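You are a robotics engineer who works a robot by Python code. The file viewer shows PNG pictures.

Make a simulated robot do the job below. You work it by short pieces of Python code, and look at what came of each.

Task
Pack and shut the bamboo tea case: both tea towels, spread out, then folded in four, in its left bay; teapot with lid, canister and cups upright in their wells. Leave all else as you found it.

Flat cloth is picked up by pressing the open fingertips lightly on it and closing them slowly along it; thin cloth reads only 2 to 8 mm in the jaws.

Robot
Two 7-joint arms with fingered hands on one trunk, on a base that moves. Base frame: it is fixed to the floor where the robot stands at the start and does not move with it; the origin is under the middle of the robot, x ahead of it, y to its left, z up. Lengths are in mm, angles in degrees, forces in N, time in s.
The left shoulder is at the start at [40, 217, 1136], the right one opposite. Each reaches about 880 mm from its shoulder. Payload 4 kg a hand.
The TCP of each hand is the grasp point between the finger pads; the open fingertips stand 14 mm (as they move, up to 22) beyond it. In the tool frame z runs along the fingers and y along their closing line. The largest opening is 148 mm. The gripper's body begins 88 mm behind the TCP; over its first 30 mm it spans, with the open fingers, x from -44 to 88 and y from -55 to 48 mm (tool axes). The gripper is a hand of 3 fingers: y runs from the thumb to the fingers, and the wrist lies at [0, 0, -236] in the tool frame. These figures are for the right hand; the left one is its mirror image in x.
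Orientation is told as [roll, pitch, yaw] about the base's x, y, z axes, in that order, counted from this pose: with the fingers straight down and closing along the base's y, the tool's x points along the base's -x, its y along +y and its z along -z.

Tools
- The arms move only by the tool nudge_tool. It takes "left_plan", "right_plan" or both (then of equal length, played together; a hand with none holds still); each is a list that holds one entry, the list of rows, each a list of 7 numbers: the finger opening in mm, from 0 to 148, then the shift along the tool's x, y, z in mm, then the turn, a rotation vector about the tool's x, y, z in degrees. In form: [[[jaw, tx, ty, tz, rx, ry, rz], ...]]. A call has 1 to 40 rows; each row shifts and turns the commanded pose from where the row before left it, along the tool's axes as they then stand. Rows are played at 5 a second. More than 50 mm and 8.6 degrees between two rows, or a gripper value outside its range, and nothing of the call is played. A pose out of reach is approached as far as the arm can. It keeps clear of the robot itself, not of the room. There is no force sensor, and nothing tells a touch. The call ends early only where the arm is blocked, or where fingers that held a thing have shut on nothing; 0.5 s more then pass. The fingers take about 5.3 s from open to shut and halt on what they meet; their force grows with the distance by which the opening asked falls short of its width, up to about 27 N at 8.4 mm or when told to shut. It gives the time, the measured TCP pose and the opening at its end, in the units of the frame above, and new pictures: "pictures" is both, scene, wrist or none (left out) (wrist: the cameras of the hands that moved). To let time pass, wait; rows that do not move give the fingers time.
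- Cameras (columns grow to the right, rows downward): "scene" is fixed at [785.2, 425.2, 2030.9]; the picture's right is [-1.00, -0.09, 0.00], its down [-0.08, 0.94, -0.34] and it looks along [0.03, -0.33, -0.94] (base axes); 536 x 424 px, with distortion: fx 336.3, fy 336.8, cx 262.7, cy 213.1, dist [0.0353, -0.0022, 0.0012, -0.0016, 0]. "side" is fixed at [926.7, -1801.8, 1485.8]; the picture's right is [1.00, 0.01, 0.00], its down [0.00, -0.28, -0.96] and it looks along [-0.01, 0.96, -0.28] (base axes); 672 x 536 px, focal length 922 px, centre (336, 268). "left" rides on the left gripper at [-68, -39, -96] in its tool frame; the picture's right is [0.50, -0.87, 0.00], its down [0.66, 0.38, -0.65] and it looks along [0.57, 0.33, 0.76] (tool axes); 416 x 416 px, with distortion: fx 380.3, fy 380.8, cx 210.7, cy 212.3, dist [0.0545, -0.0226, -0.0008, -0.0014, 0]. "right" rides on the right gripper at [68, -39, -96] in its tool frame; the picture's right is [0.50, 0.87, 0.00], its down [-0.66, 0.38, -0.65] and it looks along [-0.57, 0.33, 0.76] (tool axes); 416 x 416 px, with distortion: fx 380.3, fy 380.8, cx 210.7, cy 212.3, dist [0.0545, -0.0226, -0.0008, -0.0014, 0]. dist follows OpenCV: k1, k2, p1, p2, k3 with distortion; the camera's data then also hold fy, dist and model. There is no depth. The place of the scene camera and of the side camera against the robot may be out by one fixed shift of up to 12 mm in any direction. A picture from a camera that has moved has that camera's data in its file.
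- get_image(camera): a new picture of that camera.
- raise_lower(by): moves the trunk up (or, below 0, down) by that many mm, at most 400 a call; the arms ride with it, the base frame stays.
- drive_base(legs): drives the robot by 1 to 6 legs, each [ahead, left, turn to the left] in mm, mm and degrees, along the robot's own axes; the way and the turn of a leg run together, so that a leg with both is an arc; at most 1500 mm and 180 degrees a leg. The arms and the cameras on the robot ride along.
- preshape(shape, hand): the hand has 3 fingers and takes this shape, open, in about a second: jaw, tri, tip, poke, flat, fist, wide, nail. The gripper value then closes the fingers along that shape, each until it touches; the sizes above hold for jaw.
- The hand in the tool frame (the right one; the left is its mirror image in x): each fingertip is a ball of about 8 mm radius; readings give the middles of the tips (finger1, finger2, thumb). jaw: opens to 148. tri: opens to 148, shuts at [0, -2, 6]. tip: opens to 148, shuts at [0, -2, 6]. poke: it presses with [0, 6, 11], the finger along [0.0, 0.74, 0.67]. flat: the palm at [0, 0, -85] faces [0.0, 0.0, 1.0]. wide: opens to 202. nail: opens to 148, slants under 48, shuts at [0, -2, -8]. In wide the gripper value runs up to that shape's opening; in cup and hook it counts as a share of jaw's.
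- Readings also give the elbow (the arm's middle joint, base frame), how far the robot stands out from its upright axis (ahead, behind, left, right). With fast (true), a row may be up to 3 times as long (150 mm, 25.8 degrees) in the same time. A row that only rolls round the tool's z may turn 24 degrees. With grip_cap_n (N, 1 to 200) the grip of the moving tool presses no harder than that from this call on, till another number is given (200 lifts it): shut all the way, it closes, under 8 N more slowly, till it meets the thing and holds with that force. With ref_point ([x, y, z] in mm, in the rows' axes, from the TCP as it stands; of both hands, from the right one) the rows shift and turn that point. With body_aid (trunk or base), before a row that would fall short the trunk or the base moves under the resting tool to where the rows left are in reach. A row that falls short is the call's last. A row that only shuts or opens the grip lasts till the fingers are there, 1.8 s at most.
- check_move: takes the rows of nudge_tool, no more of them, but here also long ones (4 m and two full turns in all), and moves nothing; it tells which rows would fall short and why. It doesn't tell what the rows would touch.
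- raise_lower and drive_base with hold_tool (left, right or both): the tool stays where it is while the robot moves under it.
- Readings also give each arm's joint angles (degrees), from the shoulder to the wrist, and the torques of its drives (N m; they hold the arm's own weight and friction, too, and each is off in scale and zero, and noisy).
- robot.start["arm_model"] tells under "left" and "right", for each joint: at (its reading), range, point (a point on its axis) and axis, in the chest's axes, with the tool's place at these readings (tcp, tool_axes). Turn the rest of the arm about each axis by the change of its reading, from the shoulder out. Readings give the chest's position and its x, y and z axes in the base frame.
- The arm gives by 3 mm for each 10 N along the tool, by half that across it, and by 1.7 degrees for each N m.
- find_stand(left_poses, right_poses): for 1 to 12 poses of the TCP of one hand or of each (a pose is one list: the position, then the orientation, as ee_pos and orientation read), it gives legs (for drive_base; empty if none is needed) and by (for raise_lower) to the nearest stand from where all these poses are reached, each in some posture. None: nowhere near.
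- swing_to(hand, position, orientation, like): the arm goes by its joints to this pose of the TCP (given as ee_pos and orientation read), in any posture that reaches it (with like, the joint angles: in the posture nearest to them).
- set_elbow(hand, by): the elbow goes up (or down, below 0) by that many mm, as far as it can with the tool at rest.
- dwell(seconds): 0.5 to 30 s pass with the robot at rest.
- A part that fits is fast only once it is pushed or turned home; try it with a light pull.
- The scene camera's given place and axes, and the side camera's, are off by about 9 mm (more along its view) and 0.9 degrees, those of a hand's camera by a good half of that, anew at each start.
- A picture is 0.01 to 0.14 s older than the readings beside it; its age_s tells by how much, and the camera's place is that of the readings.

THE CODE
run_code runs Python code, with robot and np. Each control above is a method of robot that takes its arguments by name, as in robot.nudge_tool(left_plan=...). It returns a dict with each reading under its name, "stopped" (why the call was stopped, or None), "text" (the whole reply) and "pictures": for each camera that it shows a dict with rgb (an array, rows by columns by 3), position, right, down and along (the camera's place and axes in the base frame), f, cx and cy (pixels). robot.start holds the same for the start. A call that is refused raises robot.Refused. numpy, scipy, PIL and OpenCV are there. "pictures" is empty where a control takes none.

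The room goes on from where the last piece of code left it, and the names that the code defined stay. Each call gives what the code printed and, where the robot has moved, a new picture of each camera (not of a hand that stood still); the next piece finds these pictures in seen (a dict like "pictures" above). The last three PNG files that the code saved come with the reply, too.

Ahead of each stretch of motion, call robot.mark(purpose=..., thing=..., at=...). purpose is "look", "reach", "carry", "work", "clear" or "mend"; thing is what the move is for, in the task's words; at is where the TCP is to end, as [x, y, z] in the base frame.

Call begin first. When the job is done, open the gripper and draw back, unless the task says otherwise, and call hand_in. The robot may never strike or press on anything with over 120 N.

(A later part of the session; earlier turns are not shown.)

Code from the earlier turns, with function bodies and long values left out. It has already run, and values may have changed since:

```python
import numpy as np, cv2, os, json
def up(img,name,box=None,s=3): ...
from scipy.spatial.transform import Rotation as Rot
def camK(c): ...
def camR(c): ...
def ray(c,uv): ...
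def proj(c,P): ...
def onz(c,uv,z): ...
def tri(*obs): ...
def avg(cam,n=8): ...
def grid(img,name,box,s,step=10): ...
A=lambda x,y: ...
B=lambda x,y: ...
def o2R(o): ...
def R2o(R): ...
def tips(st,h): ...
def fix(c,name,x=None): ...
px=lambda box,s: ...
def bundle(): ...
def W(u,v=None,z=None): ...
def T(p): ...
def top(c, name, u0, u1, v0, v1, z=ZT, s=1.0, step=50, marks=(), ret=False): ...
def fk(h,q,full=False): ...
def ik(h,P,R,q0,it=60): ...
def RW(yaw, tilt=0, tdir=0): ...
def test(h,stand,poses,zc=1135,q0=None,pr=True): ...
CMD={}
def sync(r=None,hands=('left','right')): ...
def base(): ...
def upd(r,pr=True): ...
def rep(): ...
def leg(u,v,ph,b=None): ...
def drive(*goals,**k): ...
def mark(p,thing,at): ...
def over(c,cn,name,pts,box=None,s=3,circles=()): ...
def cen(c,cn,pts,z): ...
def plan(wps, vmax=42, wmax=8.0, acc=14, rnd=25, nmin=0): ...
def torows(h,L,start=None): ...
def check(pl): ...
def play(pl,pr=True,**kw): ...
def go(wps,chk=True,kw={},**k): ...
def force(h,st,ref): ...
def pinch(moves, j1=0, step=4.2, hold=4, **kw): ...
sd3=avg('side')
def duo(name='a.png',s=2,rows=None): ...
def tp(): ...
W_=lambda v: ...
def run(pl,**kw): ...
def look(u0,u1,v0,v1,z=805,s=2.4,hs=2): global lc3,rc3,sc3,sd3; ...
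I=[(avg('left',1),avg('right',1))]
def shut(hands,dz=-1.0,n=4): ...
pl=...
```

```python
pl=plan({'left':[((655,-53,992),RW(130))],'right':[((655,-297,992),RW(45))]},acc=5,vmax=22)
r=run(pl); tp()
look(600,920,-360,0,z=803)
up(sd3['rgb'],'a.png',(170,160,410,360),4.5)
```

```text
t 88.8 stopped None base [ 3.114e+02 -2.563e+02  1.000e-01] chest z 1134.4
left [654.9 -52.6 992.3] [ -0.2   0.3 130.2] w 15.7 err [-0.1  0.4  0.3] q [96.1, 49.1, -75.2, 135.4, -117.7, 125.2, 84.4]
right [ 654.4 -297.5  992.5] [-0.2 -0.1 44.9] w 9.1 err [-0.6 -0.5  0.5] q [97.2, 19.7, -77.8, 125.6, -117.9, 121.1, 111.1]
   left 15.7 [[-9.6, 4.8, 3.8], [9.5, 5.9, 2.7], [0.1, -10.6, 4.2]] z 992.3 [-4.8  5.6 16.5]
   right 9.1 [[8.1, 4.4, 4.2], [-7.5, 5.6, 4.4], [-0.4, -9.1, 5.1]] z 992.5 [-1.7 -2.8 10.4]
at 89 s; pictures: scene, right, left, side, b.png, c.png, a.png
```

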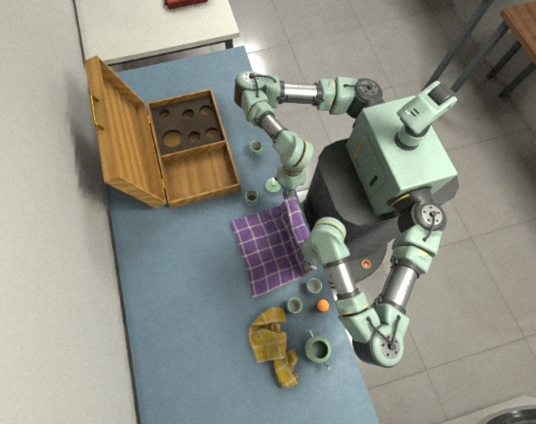

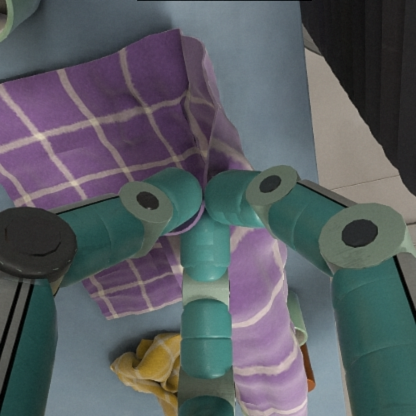

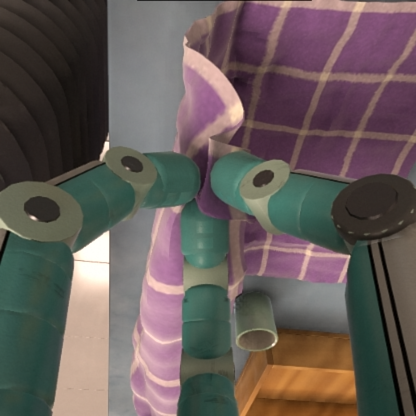

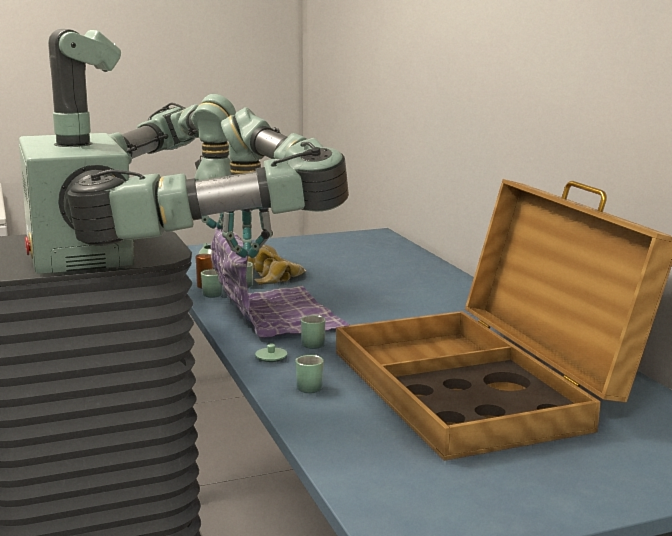

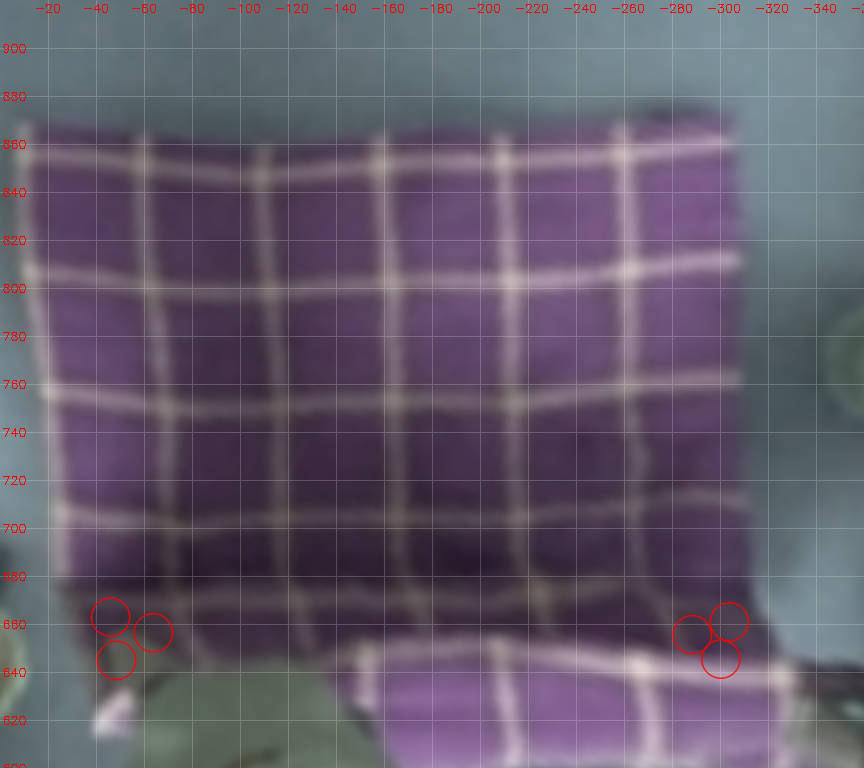

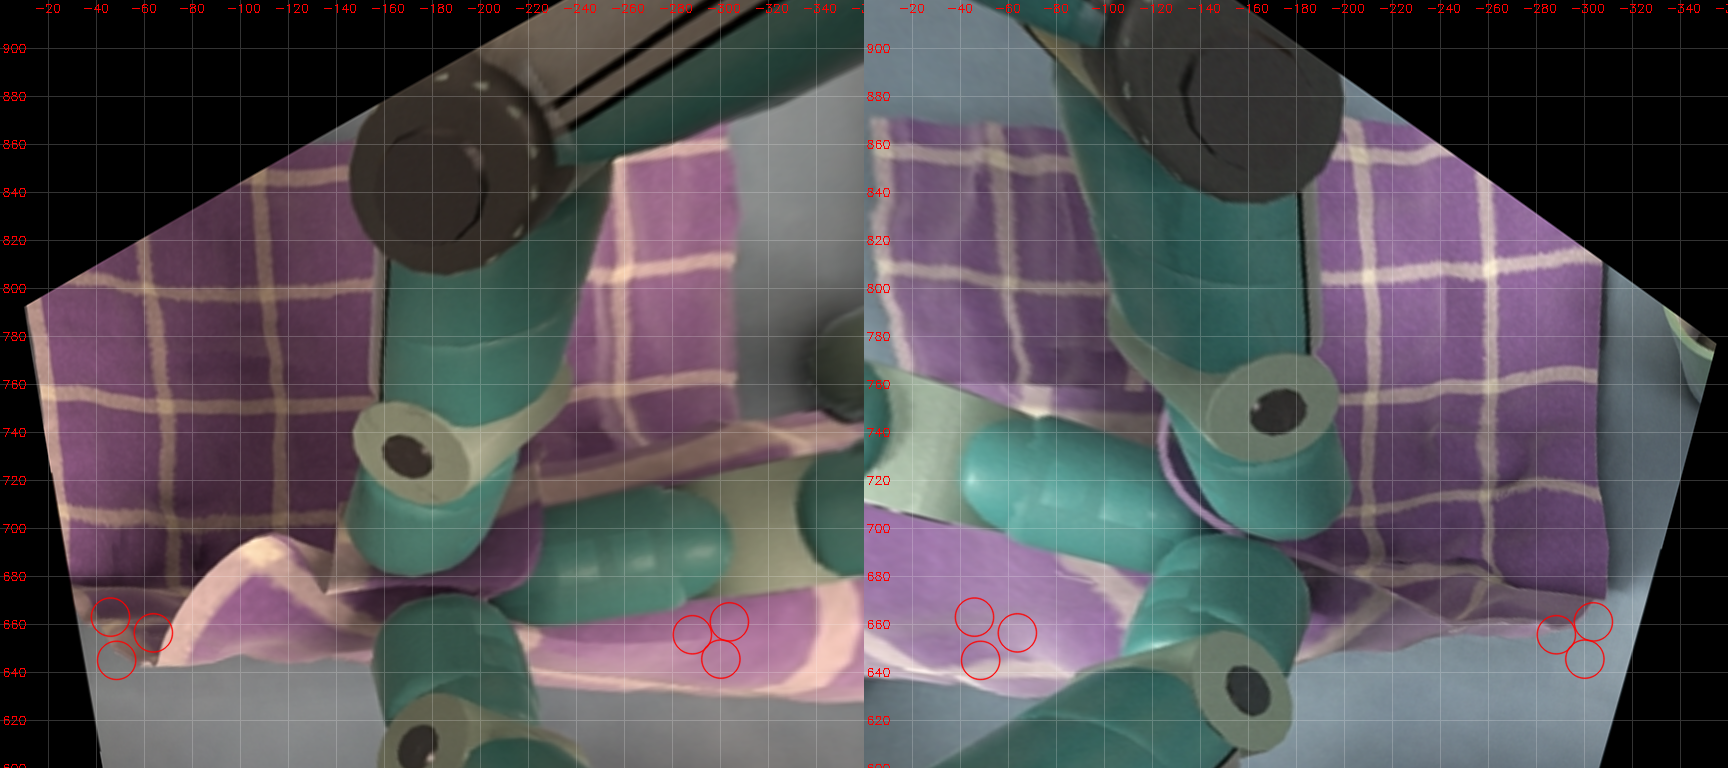

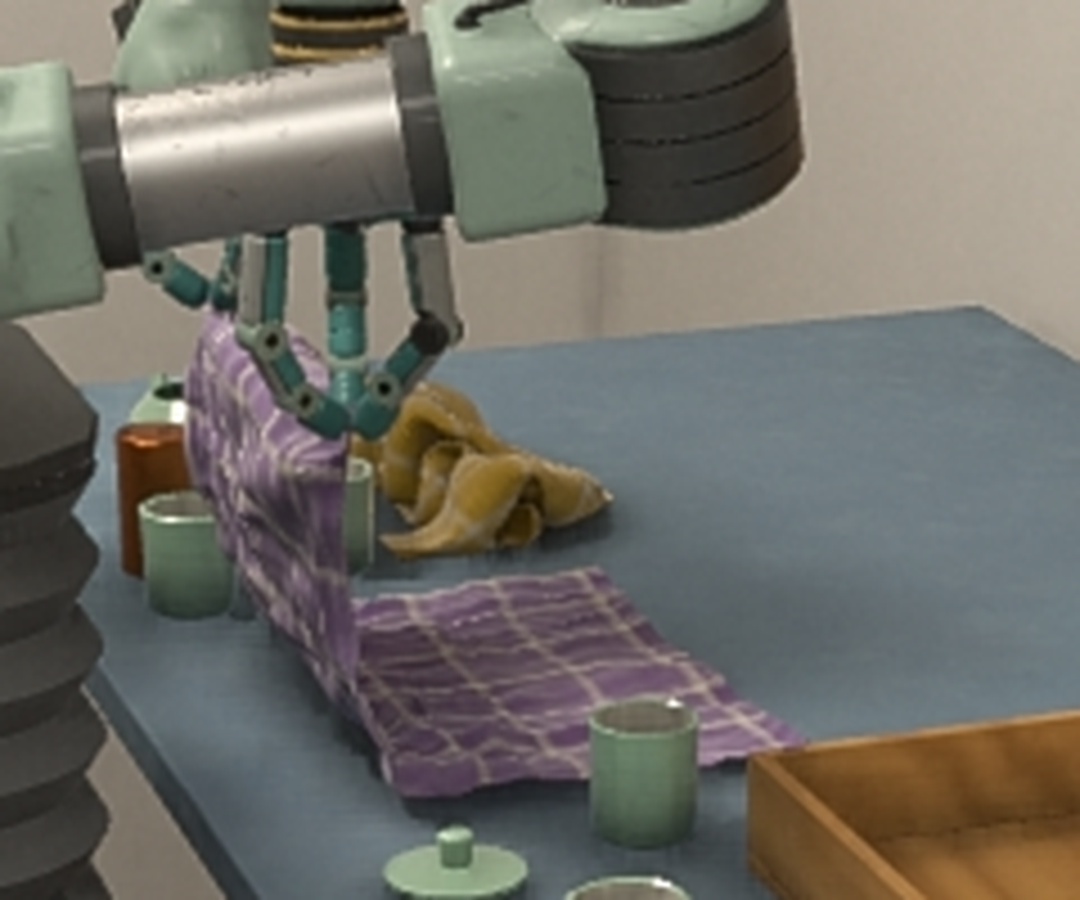

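```python
mark('work','purple tea towel',(847,-37,822))
pl=plan({'left':[((765,-44,918),RW(131)),((835,-38,840),RW(132)),((846,-37,823),RW(132))],'right':[((768,-289,918),RW(46)),((839,-283,840),RW(47)),((850,-282,823),RW(47))]},acc=5,vmax=20,rnd=20)
r=run(pl); tp()
look(620,920,-360,20,z=805)
```

```text
t 93.3 stopped None base [ 3.114e+02 -2.563e+02  1.000e-01] chest z 1134.5
left [846.3 -36.9 823.3] [  0.    0.3 132.1] w 15.7 err [0.3 0.1 0.3] q [79.9, 39.2, -87.4, 92.5, -130.9, 104.0, 62.8]
right [ 849.7 -281.7  823. ] [-0.2  0.  46.9] w 9.1 err [-0.3  0.3  0. ] q [83.7, 13.2, -93.7, 80.9, -127.0, 101.1, 80.1]
   left 15.7 [[-9.6, 4.8, 3.8], [9.5, 5.9, 2.7], [0.1, -10.6, 4.2]] z 823.3 [-2.   1.2  2.9]
   right 9.1 [[8.1, 4.4, 4.2], [-7.5, 5.6, 4.4], [-0.4, -9.1, 5.1]] z 823.0 [ 0.6 -0.2  0.6]
at 93 s; pictures: scene, right, left, side, a.png, b.png, c.png
```

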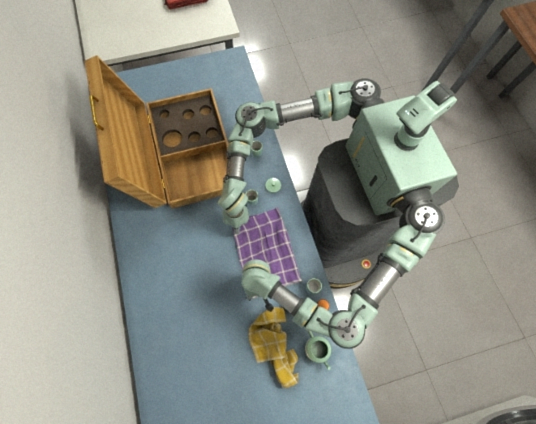

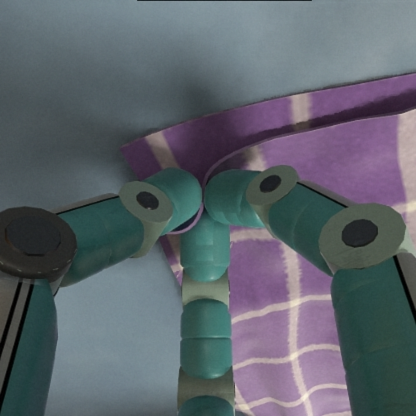

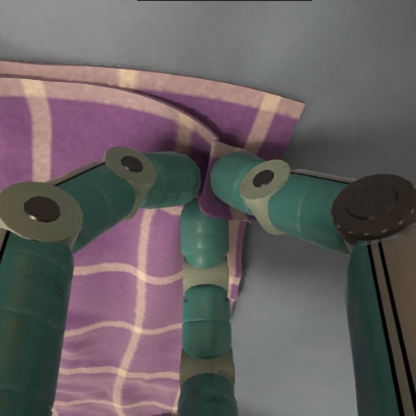

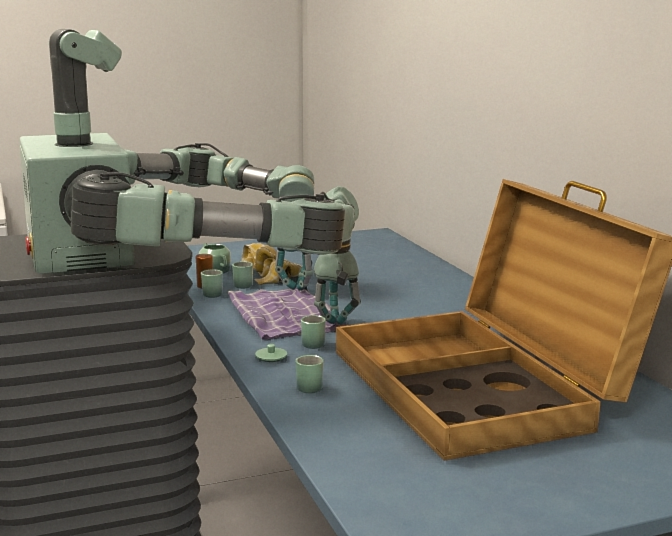

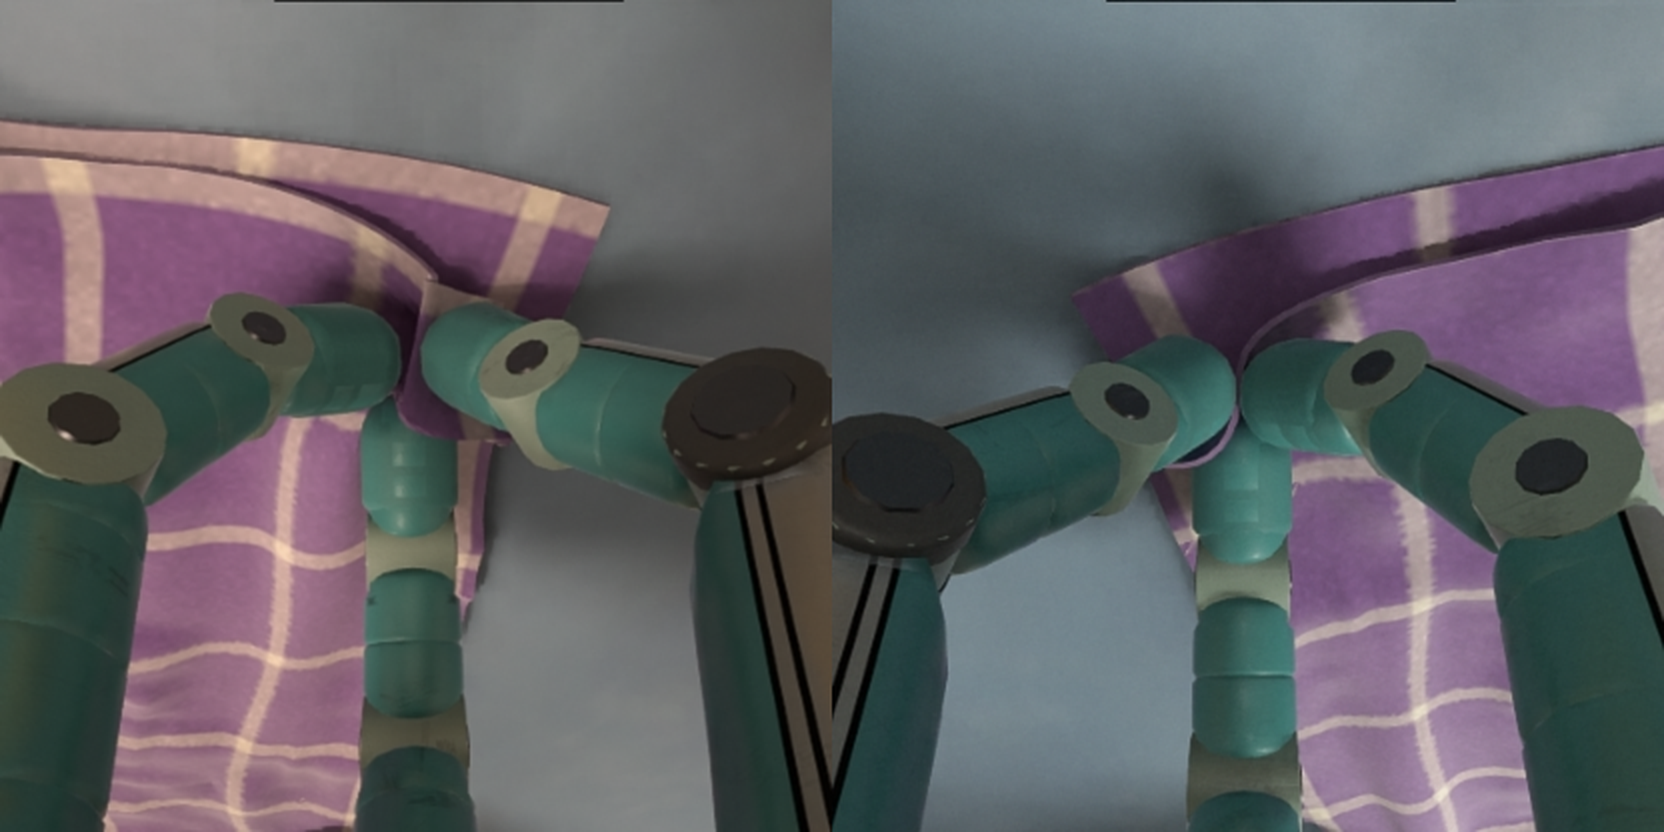

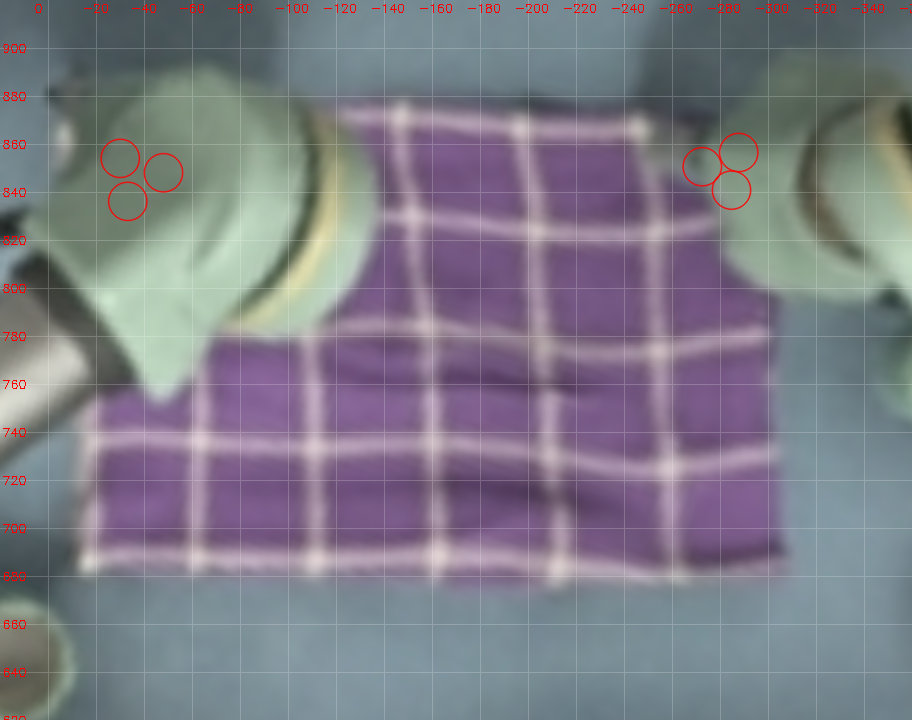

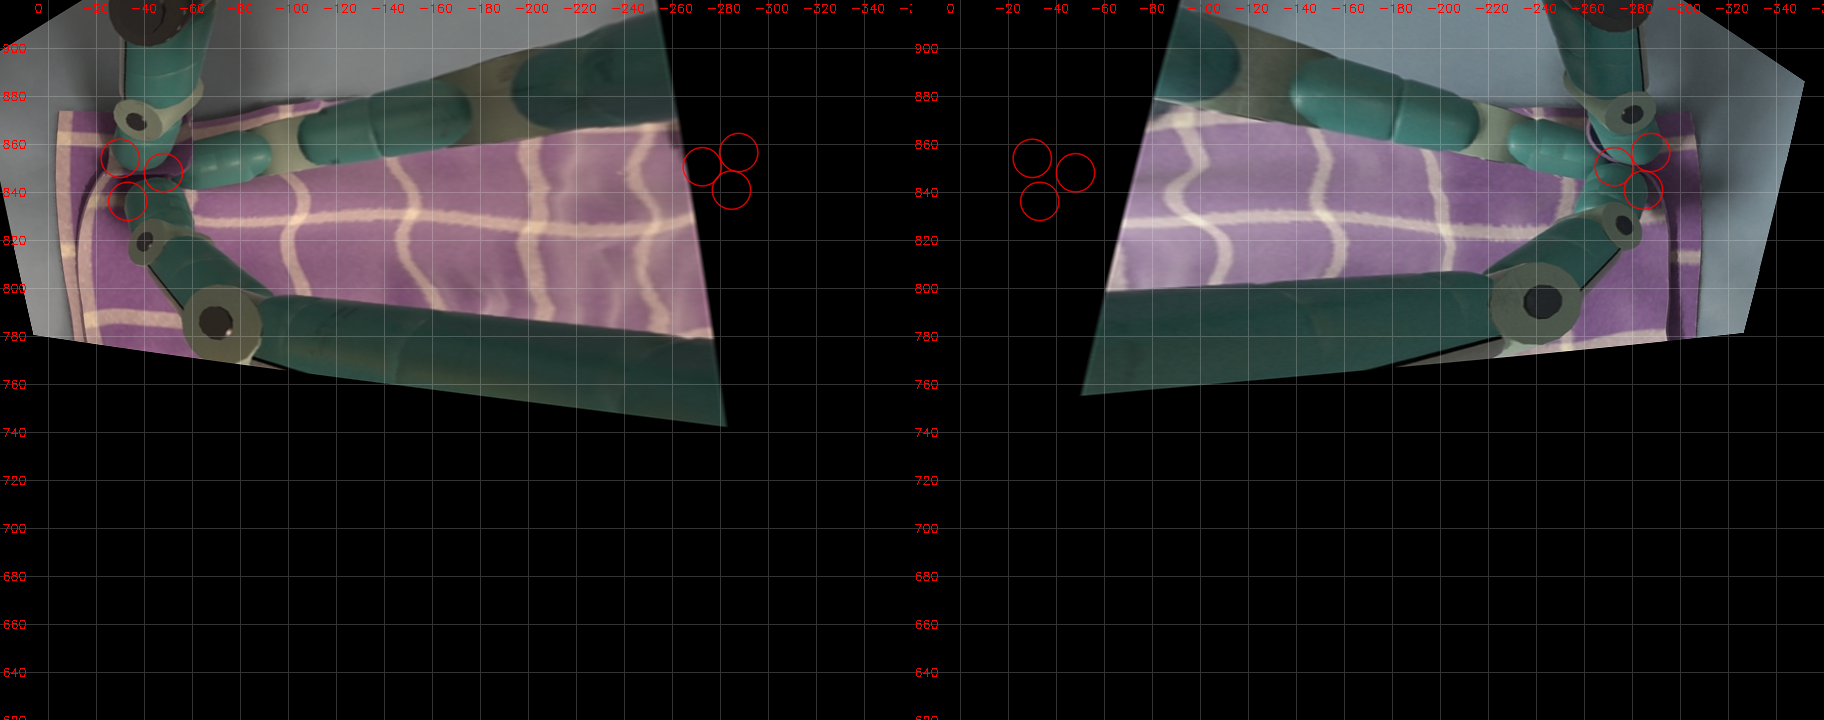

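```python
def virt(wps,stand):
    # poses as they would be from another stand, expressed at the present one
    u0,v0,p0=base(); Rz=Rot.from_euler('z',p0-stand[2],degrees=True).as_matrix()
    return {h:[(Rz@(np.array(w[0],float)-[stand[0],stand[1],0])+[u0,v0,0],Rz@w[1])+tuple(w[2:]) for w in L] for h,L in wps.items()}
def cat(a,b): return {h:a[h]+b[h] for h in a}
def chk(wps): return check(plan(wps,vmax=48,acc=48,rnd=0)).split('\nleft fingertips')[0].split('\nright fingertips')[0]
pick={'left':[((846,-37,880),RW(132),55),((708,-200,880),RW(170),55),((708,-276,870),RW(185),55),((708,-276,813),RW(185),55),((708,-200,1000),RW(185),55),((708,-200,1150),RW(185),55)],
      'right':[((850,-282,840),RW(47),55),((850,-282,840),RW(47),55),((850,-280,830),RW(47),55),((850,-280,813),RW(47),55),((850,-200,1000),RW(47),55),((850,-200,1150),RW(47),55)]}
print(chk(pick))
put={'left':[((853,-603,1150),RW(185),55),((853,-603,1087),RW(185),55),((853,-450,935),RW(185),55),((853,-578,830),RW(185),55)],
     'right':[((995,-603,1150),RW(47),55),((995,-603,1087),RW(47),55),((995,-450,935),RW(47),55),((995,-578,830),RW(47),55)]}
for st in[(345,-480,0),(345,-560,0),(332,-600,15),(330,-700,25),(330,-760,35)]:
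    print(st,chk(cat(pick,virt(put,st))))
```

```text
every row is in reach
(345, -480, 0) left hand would fall short: row 26, 27, 28 (row 26: the arm would meet the other arm; short by 5.0 mm and 0.0 degrees; the last pose is in reach with the trunk moved by -300.0 mm; with body_aid the robot looks for a place from which the rows are in reach)
right hand would fall short: row 27, 28 (row 27: the arm is stretched; short by 13.0 mm and 0.0 degrees; another posture of the arm reaches the last pose; with body_aid the robot looks for a place from which the rows are in reach)
(345, -560, 0) left hand would fall short: row 25, 26 (row 25: the arm would meet the other arm; short by 3.0 mm and 0.0 degrees; the last pose is in reach with the trunk moved by -300.0 mm; with body_aid the robot looks for a place from which the rows are in reach)
right hand would fall short: row 26, 27, 31, 32 (row 26: the arm is stretched; short by 42.0 mm and 0.0 degrees; another posture of the arm reaches the last pose; with body_aid the robot looks for a place from which the rows are in reach)
(332, -600, 15) right hand would fall short: row 34 (row 34: the arm would meet the other arm; short by 40.0 mm and 0.0 degrees; another posture of the arm reaches the last pose; with body_aid the robot looks for a place from which the rows are in reach)
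(330, -700, 25) right hand would fall short: row 33, 34 (row 33: the arm is stretched; short by 37.0 mm and 0.0 degrees; another posture of the arm reaches the last pose; with body_aid the robot looks for a place from which the rows are in reach)
(330, -760, 35) left hand would fall short: row 30, 31 (row 30: joint 2 at its end (1 is at the shoulder); short by 9.0 mm and 1.0 degrees; no clear posture reaches the last pose from here; it does with the base 100.0 mm ahead and 0.0 to the left and the trunk moved by 150.0; with body_aid the robot looks for a place from which the rows are in reach)
right hand would fall short: row 35, 36 (row 35: the arm is stretched; short by 34.0 mm and 0.0 degrees; another posture of the arm reaches the last pose; with body_aid the robot looks for a place from which the rows are in reach)
at 93 s; pictures: scene, side
```

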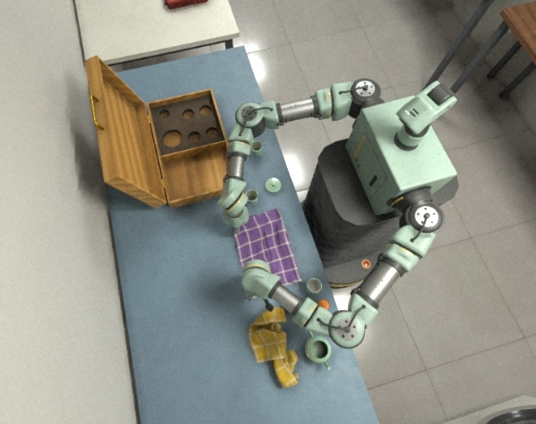

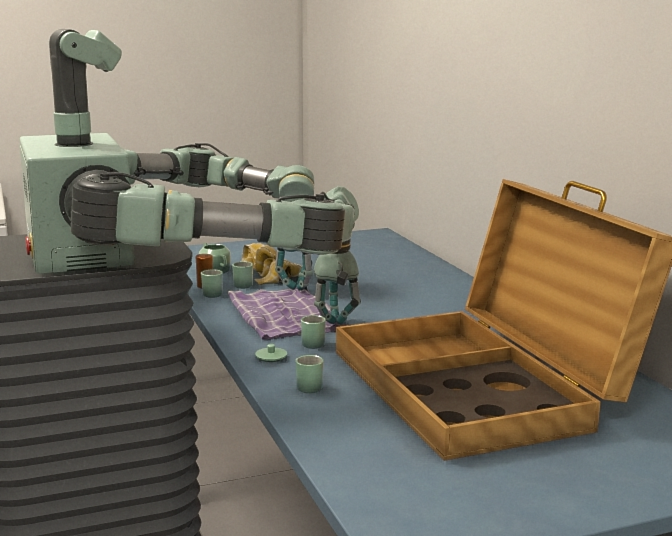

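```python
def putw(tl,dl,tr,dr,ul=853,ur=995):
    P=[(-603,1150),(-603,1087),(-450,935),(-578,835)]
    return {'left':[((ul,v,z),RW(175,tl*k,dl),55) for (v,z),k in zip(P,(1.2,1.2,1,1))],'right':[((ur,v,z),RW(55,tr*k,dr),55) for (v,z),k in zip(P,(1.4,1.3,1,1))]}
for st in[(345,-480,0),(345,-540,0),(335,-560,10)]:
    for a in[(20,-45,15,35),(25,-40,18,30),(25,-50,20,45)]:
        print(st,a,chk(cat(pick,virt(putw(*a),st)))[:150])
```

```text
(345, -480, 0) (20, -45, 15, 35) every row is in reach
(345, -480, 0) (25, -40, 18, 30) every row is in reach
(345, -480, 0) (25, -50, 20, 45) every row is in reach
(345, -540, 0) (20, -45, 15, 35) every row is in reach
(345, -540, 0) (25, -40, 18, 30) every row is in reach
(345, -540, 0) (25, -50, 20, 45) every row is in reach
(335, -560, 10) (20, -45, 15, 35) every row is in reach
(335, -560, 10) (25, -40, 18, 30) every row is in reach
(335, -560, 10) (25, -50, 20, 45) every row is in reach
at 93 s; pictures: scene, side
```

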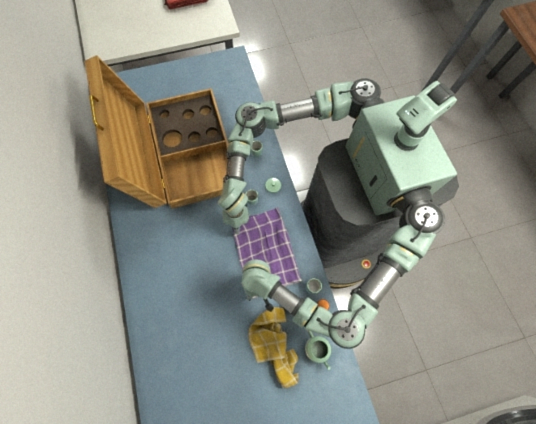

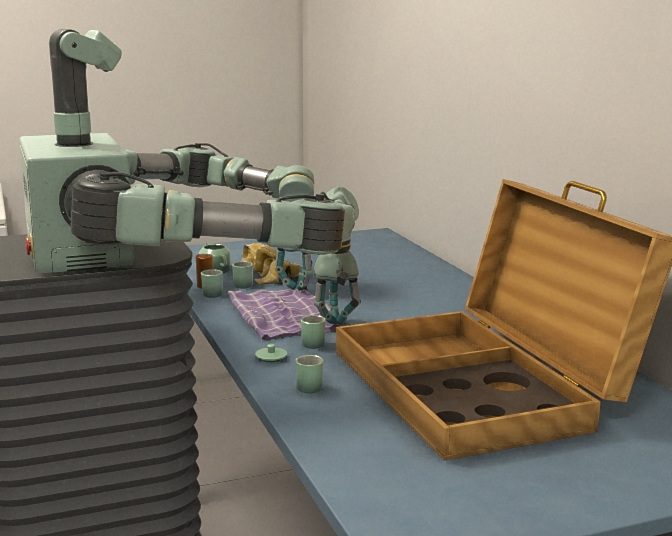

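```python
mark('reach','purple tea towel',(712,-274,850))
pl=plan({'left':[((848,-35,823),RW(132),26),((850,-33,835),RW(132),48),((820,-70,875),RW(140),58),((720,-215,875),RW(172),58),((712,-272,850),RW(185),58)],
         'right':[((852,-284,823),RW(47),26),((853,-285,832),RW(47),48),((852,-284,840),RW(47),58),((851,-282,848),RW(47),58),((850,-280,850),RW(47),58)]},vmax=32,rnd=10)
r=run(pl); tp()
look(640,910,-360,20,z=806)
```

```text
t 98.6 stopped None base [ 3.114e+02 -2.563e+02  1.000e-01] chest z 1134.4
left [ 712.8 -271.8  850.8] [-1.00e-01 -1.00e-01 -1.75e+02] w 58.8 err [0.8 0.2 0.8] q [74.0, 11.4, -79.8, 109.5, -148.0, 127.0, 145.3]
right [ 849.1 -280.6  849.2] [-0.2 -0.1 46.8] w 57.0 err [-0.9 -0.6 -0.8] q [86.5, 13.2, -93.1, 81.9, -125.6, 103.3, 79.7]
   left 58.8 [[-31.5, 18.9, 5.0], [32.2, 18.6, 6.6], [-0.3, -36.9, 5.2]] z 850.8 [1.5 4.2 1.7]
   right 57.0 [[31.9, 18.3, 5.6], [-31.6, 18.0, 5.3], [0.1, -37.1, 5.9]] z 849.2 [ 0.2 -1.3  0.8]
at 99 s; pictures: scene, right, left, side, a.png, b.png, c.png
```

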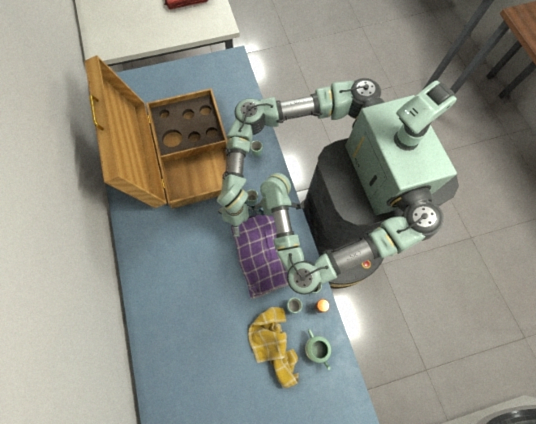

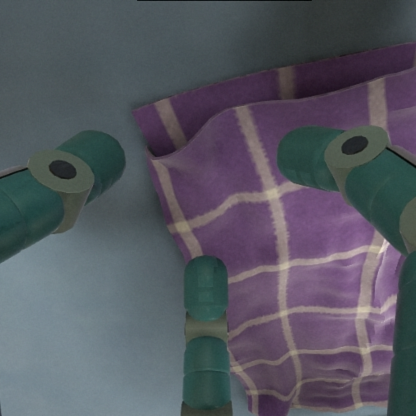

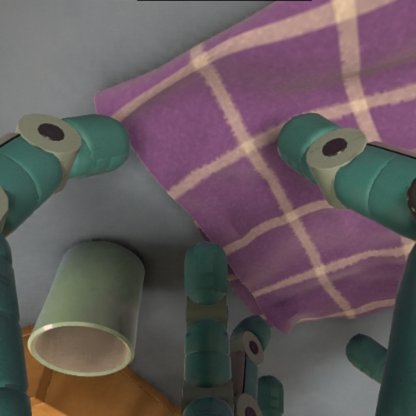

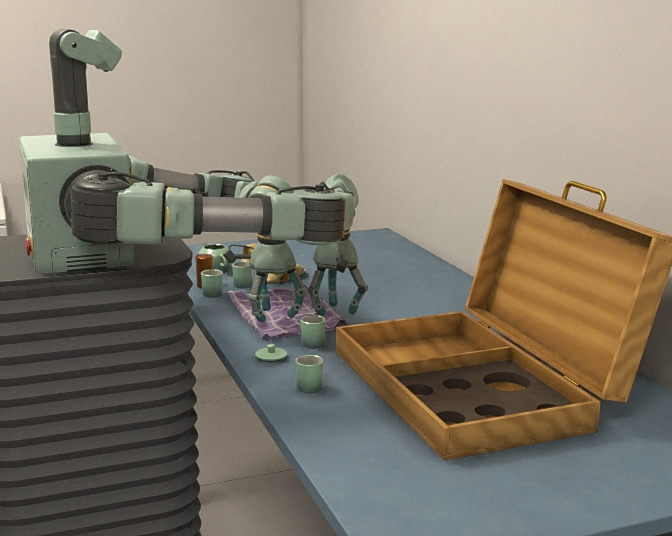

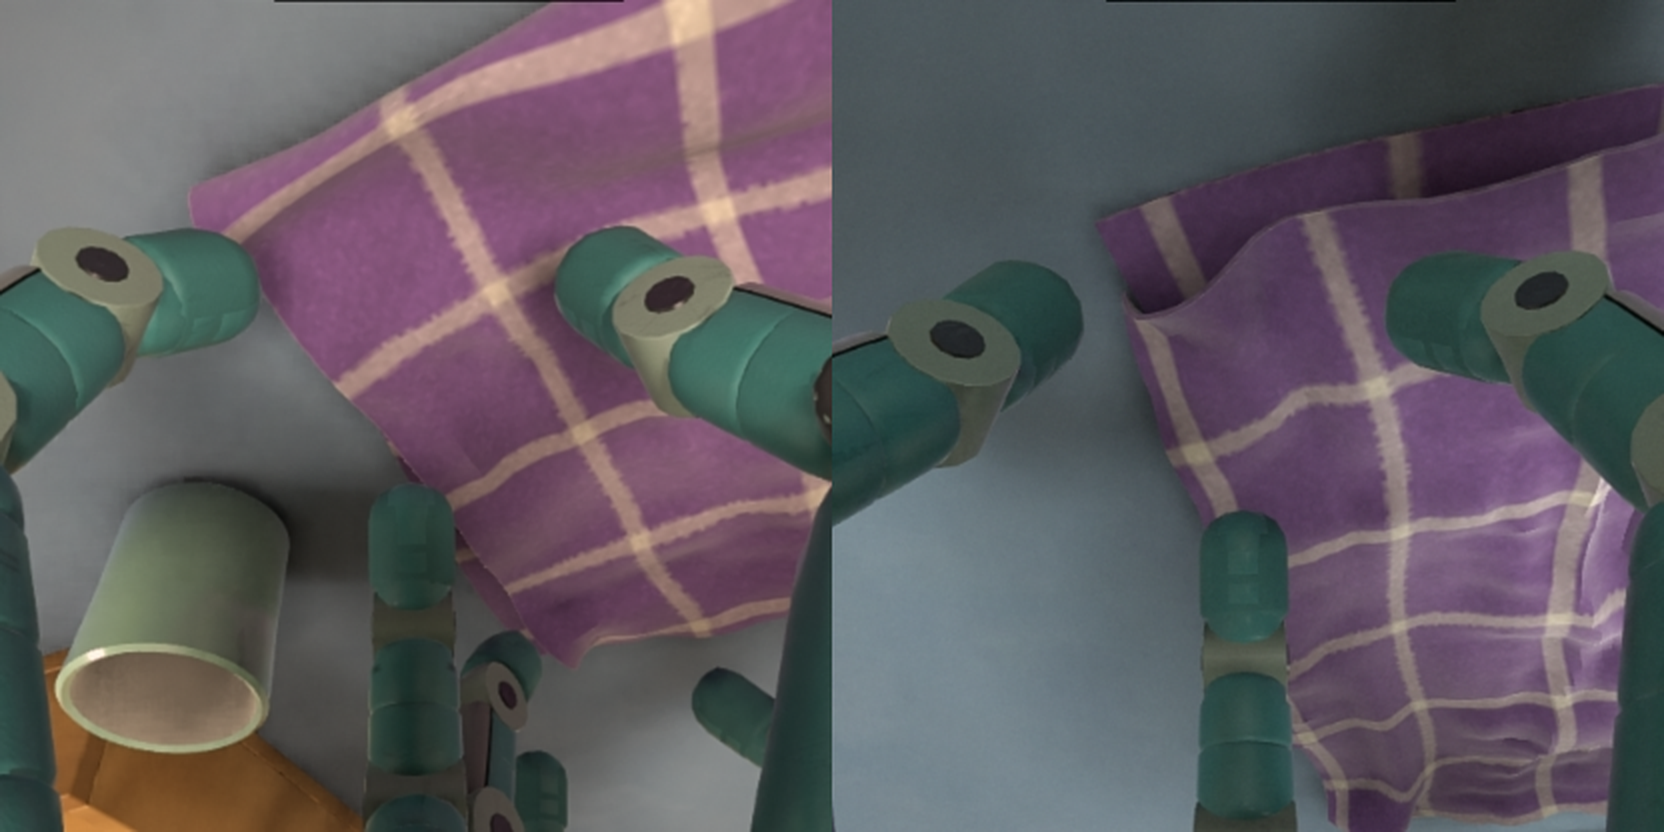

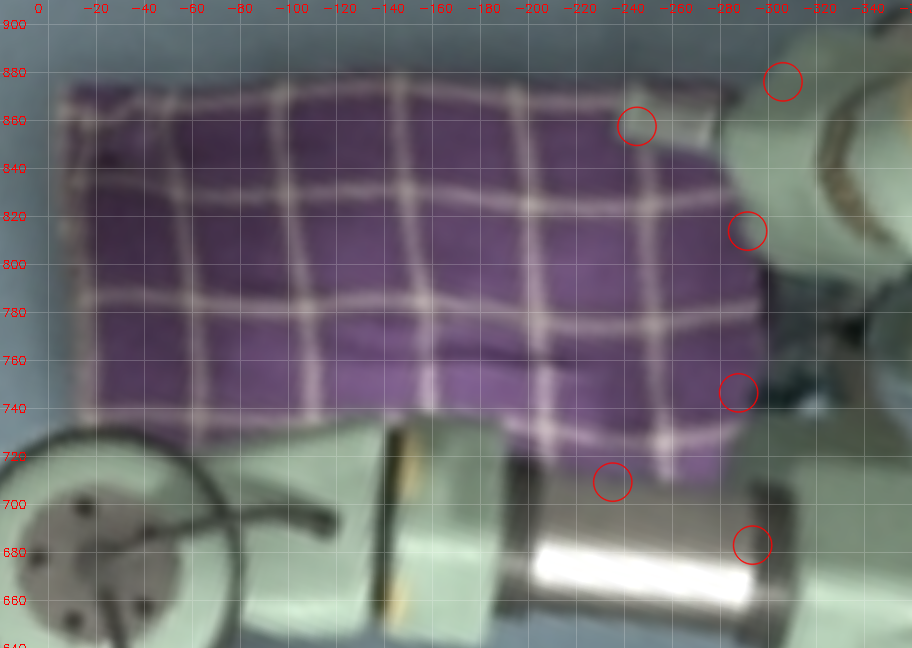

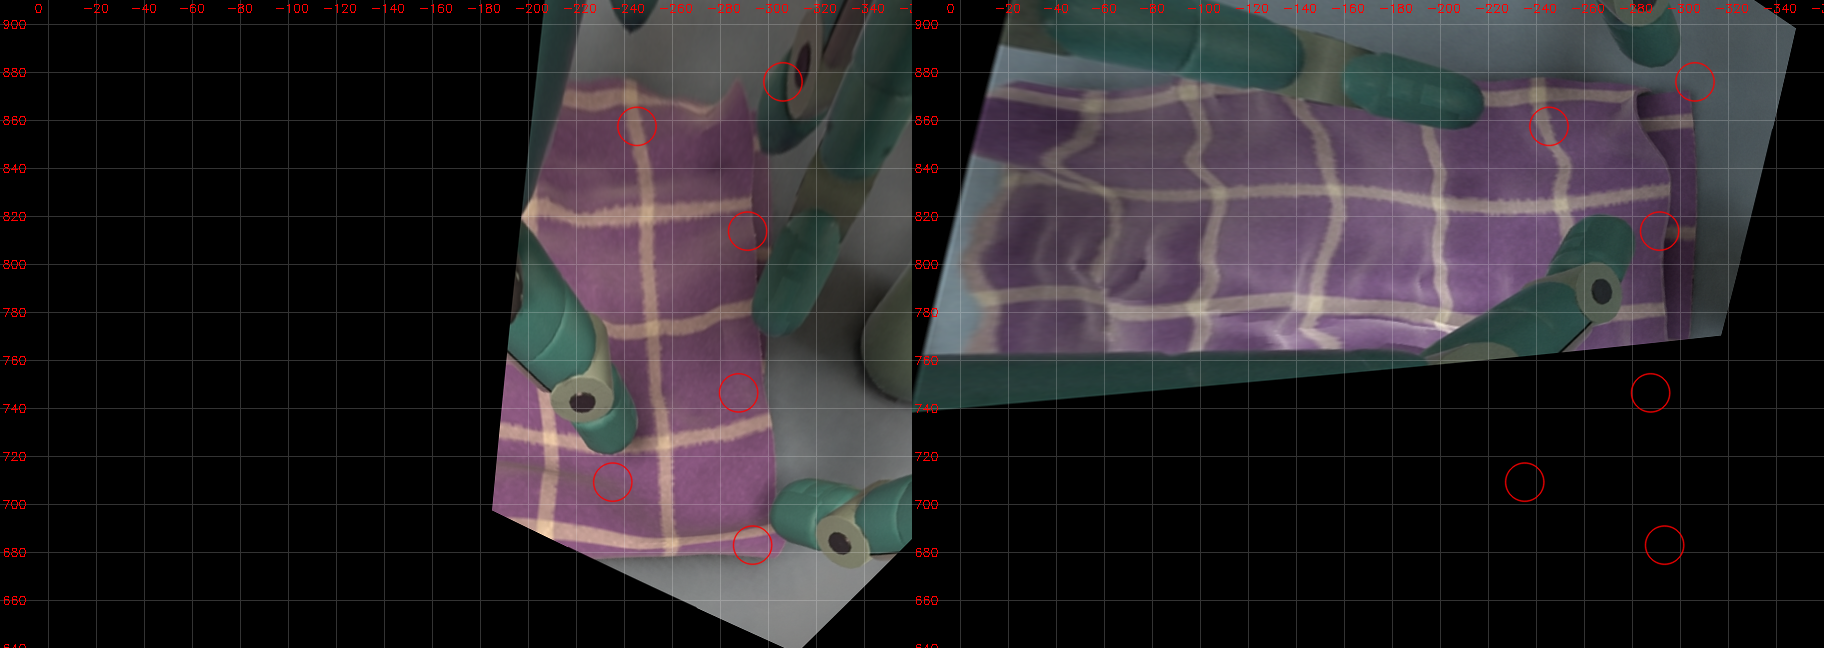

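```python
mark('work','purple tea towel',(842,-276,814))
RR=RW(47,2,137)
r=run(plan({'left':[((705,-277,832),RW(185),54),((705,-277,812.8),RW(185),54)],'right':[((843,-276,832),RR,51),((843,-276,813.3),RR,51)]},vmax=14,acc=5,rnd=4),pr=False); tp()
I=[(avg('left',1),avg('right',1))]
r=pinch({'left':(0,0,-1.8),'right':(0,0,-1.8)},j1=22,step=3.5,hold=0,pr=False); tp()
I.append((avg('left',1),avg('right',1))); duo('a.png',1.6,I)
```

```text
left 53.5 [[-30.2, 17.1, 5.7], [29.0, 17.3, 5.2], [-0.3, -34.6, 6.3]] z 815.8 [ 2.4  5.9 12.2]
   right 51.1 [[29.1, 16.2, 4.8], [-28.5, 16.4, 5.3], [0.4, -32.6, 6.2]] z 816.7 [-0.2 -2.4  9.4]
   left 32.2 [[-15.5, 9.1, 3.5], [22.7, 11.3, 5.0], [-0.3, -19.2, 4.3]] z 814.8 [ 7.4  4.6 11. ]
   right 37.4 [[23.4, 13.6, 4.6], [-16.2, 8.8, 3.0], [0.3, -20.9, 3.5]] z 814.9 [-5.6 -2.9 10.3]
at 103 s; pictures: scene, right, left, side, a.png
```

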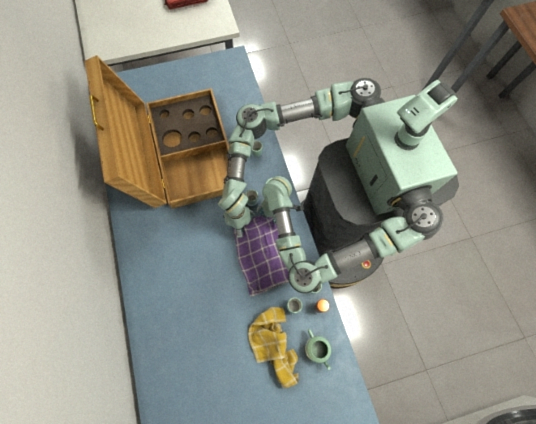

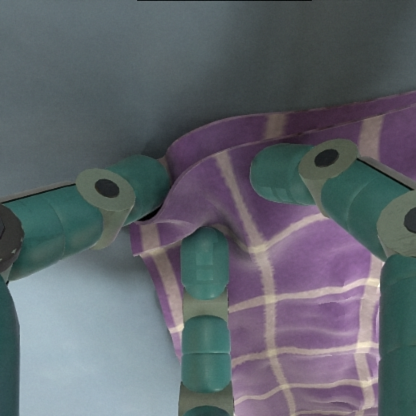

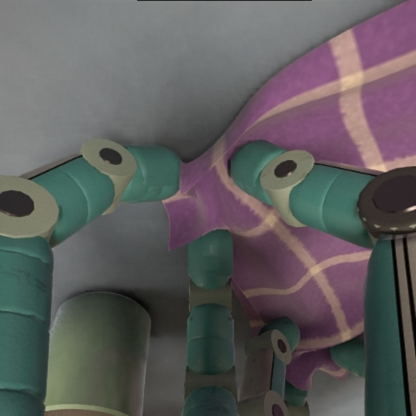

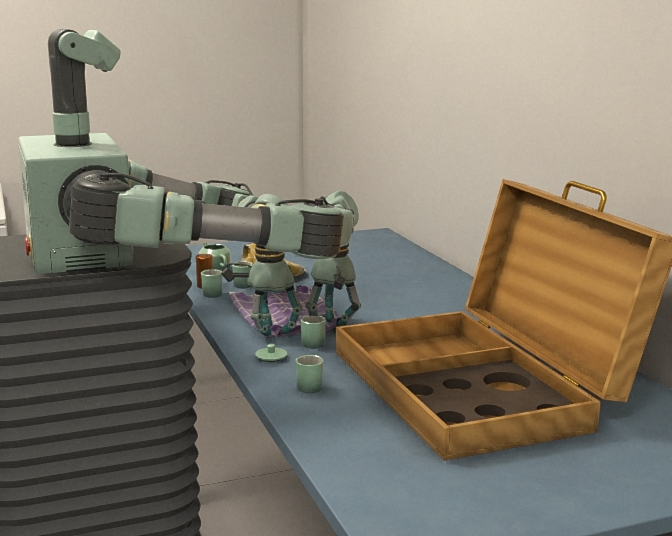

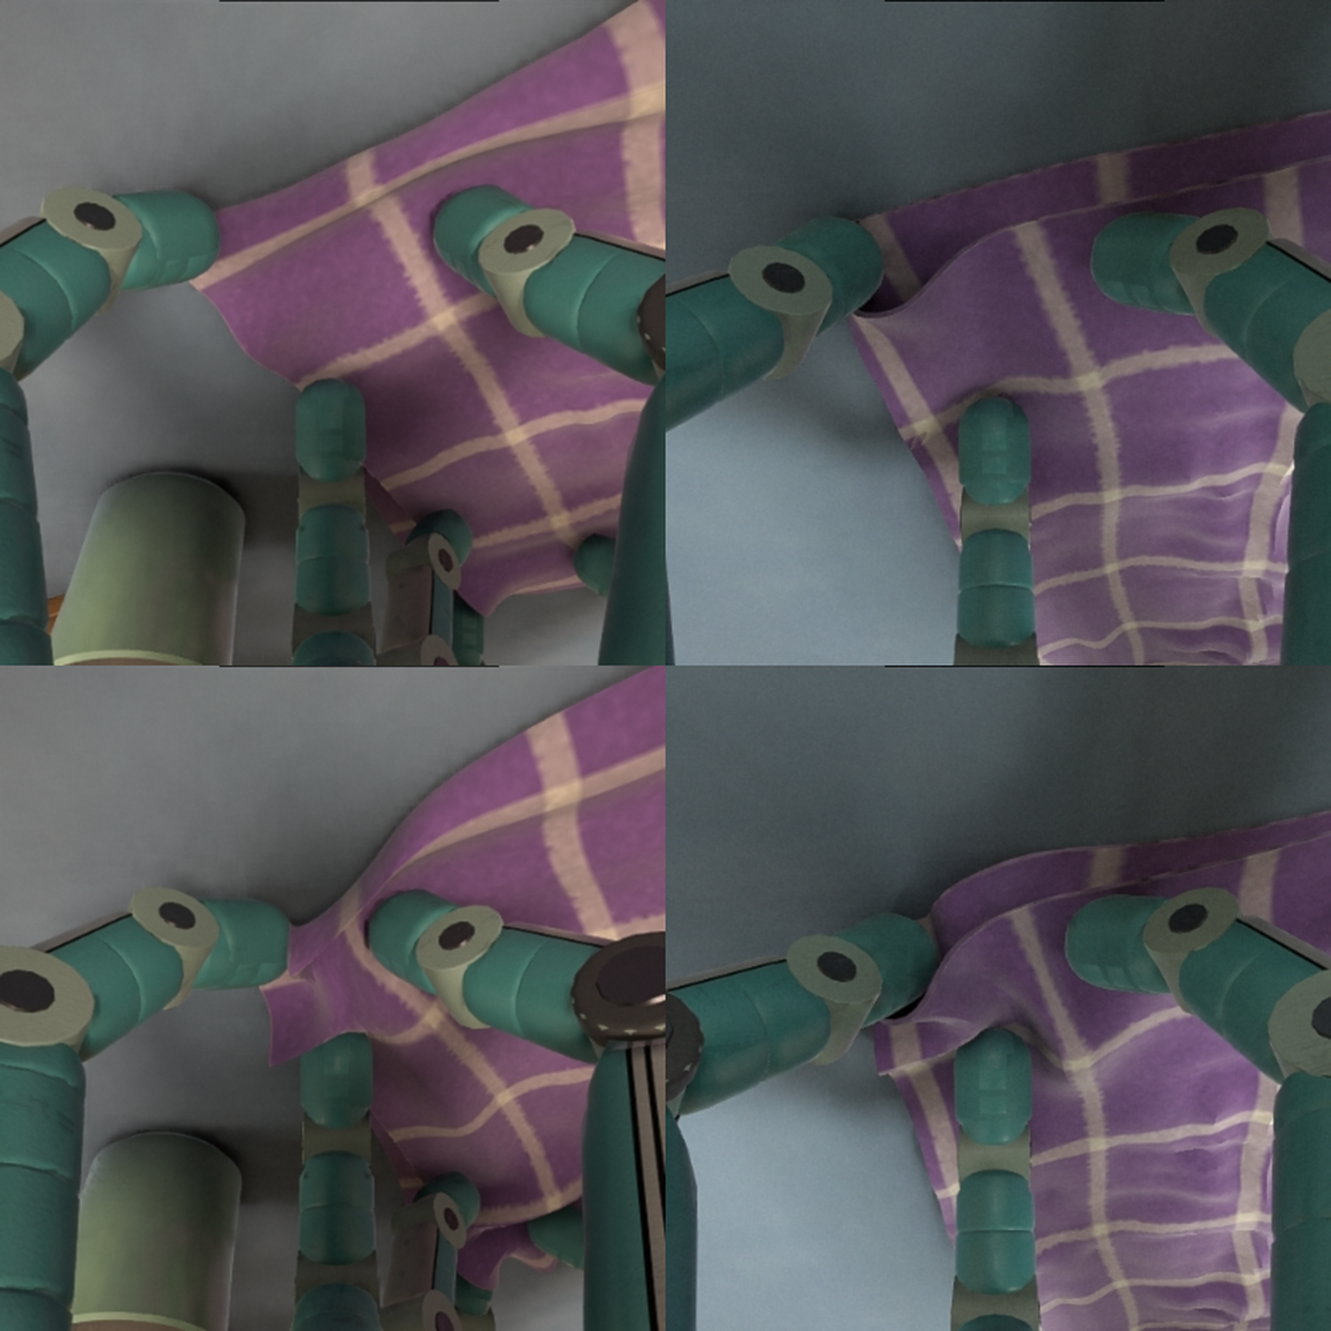

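```python
Pl,Pr=CMD['left'][0].copy(),CMD['right'][0].copy()
js=[22,18,14,9,4,0,0,0,0,0]
pl={'left':[(Pl+np.array([6,0,1.2])*min(1,(i+1)/4),RW(185),j) for i,j in enumerate(js)],'right':[(Pr+np.array([-6,0,0.3])*min(1,(i+1)/4),RR,j) for i,j in enumerate(js)]}
r=run(pl); tp(); duo()
```

```text
t 105.1 stopped None base [ 3.114e+02 -2.563e+02  1.000e-01] chest z 1134.5
left [ 714.3 -277.7  814.9] [   0.2    0.7 -174.9] w 24.5 err [ 3.3 -0.7  2.7] q [70.2, 11.0, -82.0, 107.6, -151.2, 123.3, 145.8]
right [ 834.8 -275.8  814.6] [ 2.3  0.3 46.9] w 29.0 err [-2.2  0.2  2.8] q [82.2, 13.3, -93.0, 81.8, -125.9, 100.5, 80.8]
   left 24.5 [[-12.5, 5.5, 2.7], [17.1, 7.6, 4.7], [0.3, -15.2, 4.4]] z 814.9 [5.6 4.7 9.2]
   right 29.0 [[17.8, 11.5, 3.4], [-11.7, 6.9, 3.3], [-0.3, -17.3, 3.0]] z 814.6 [-4.6 -2.9 10.7]
at 105 s; pictures: scene, right, left, side, a.png
```

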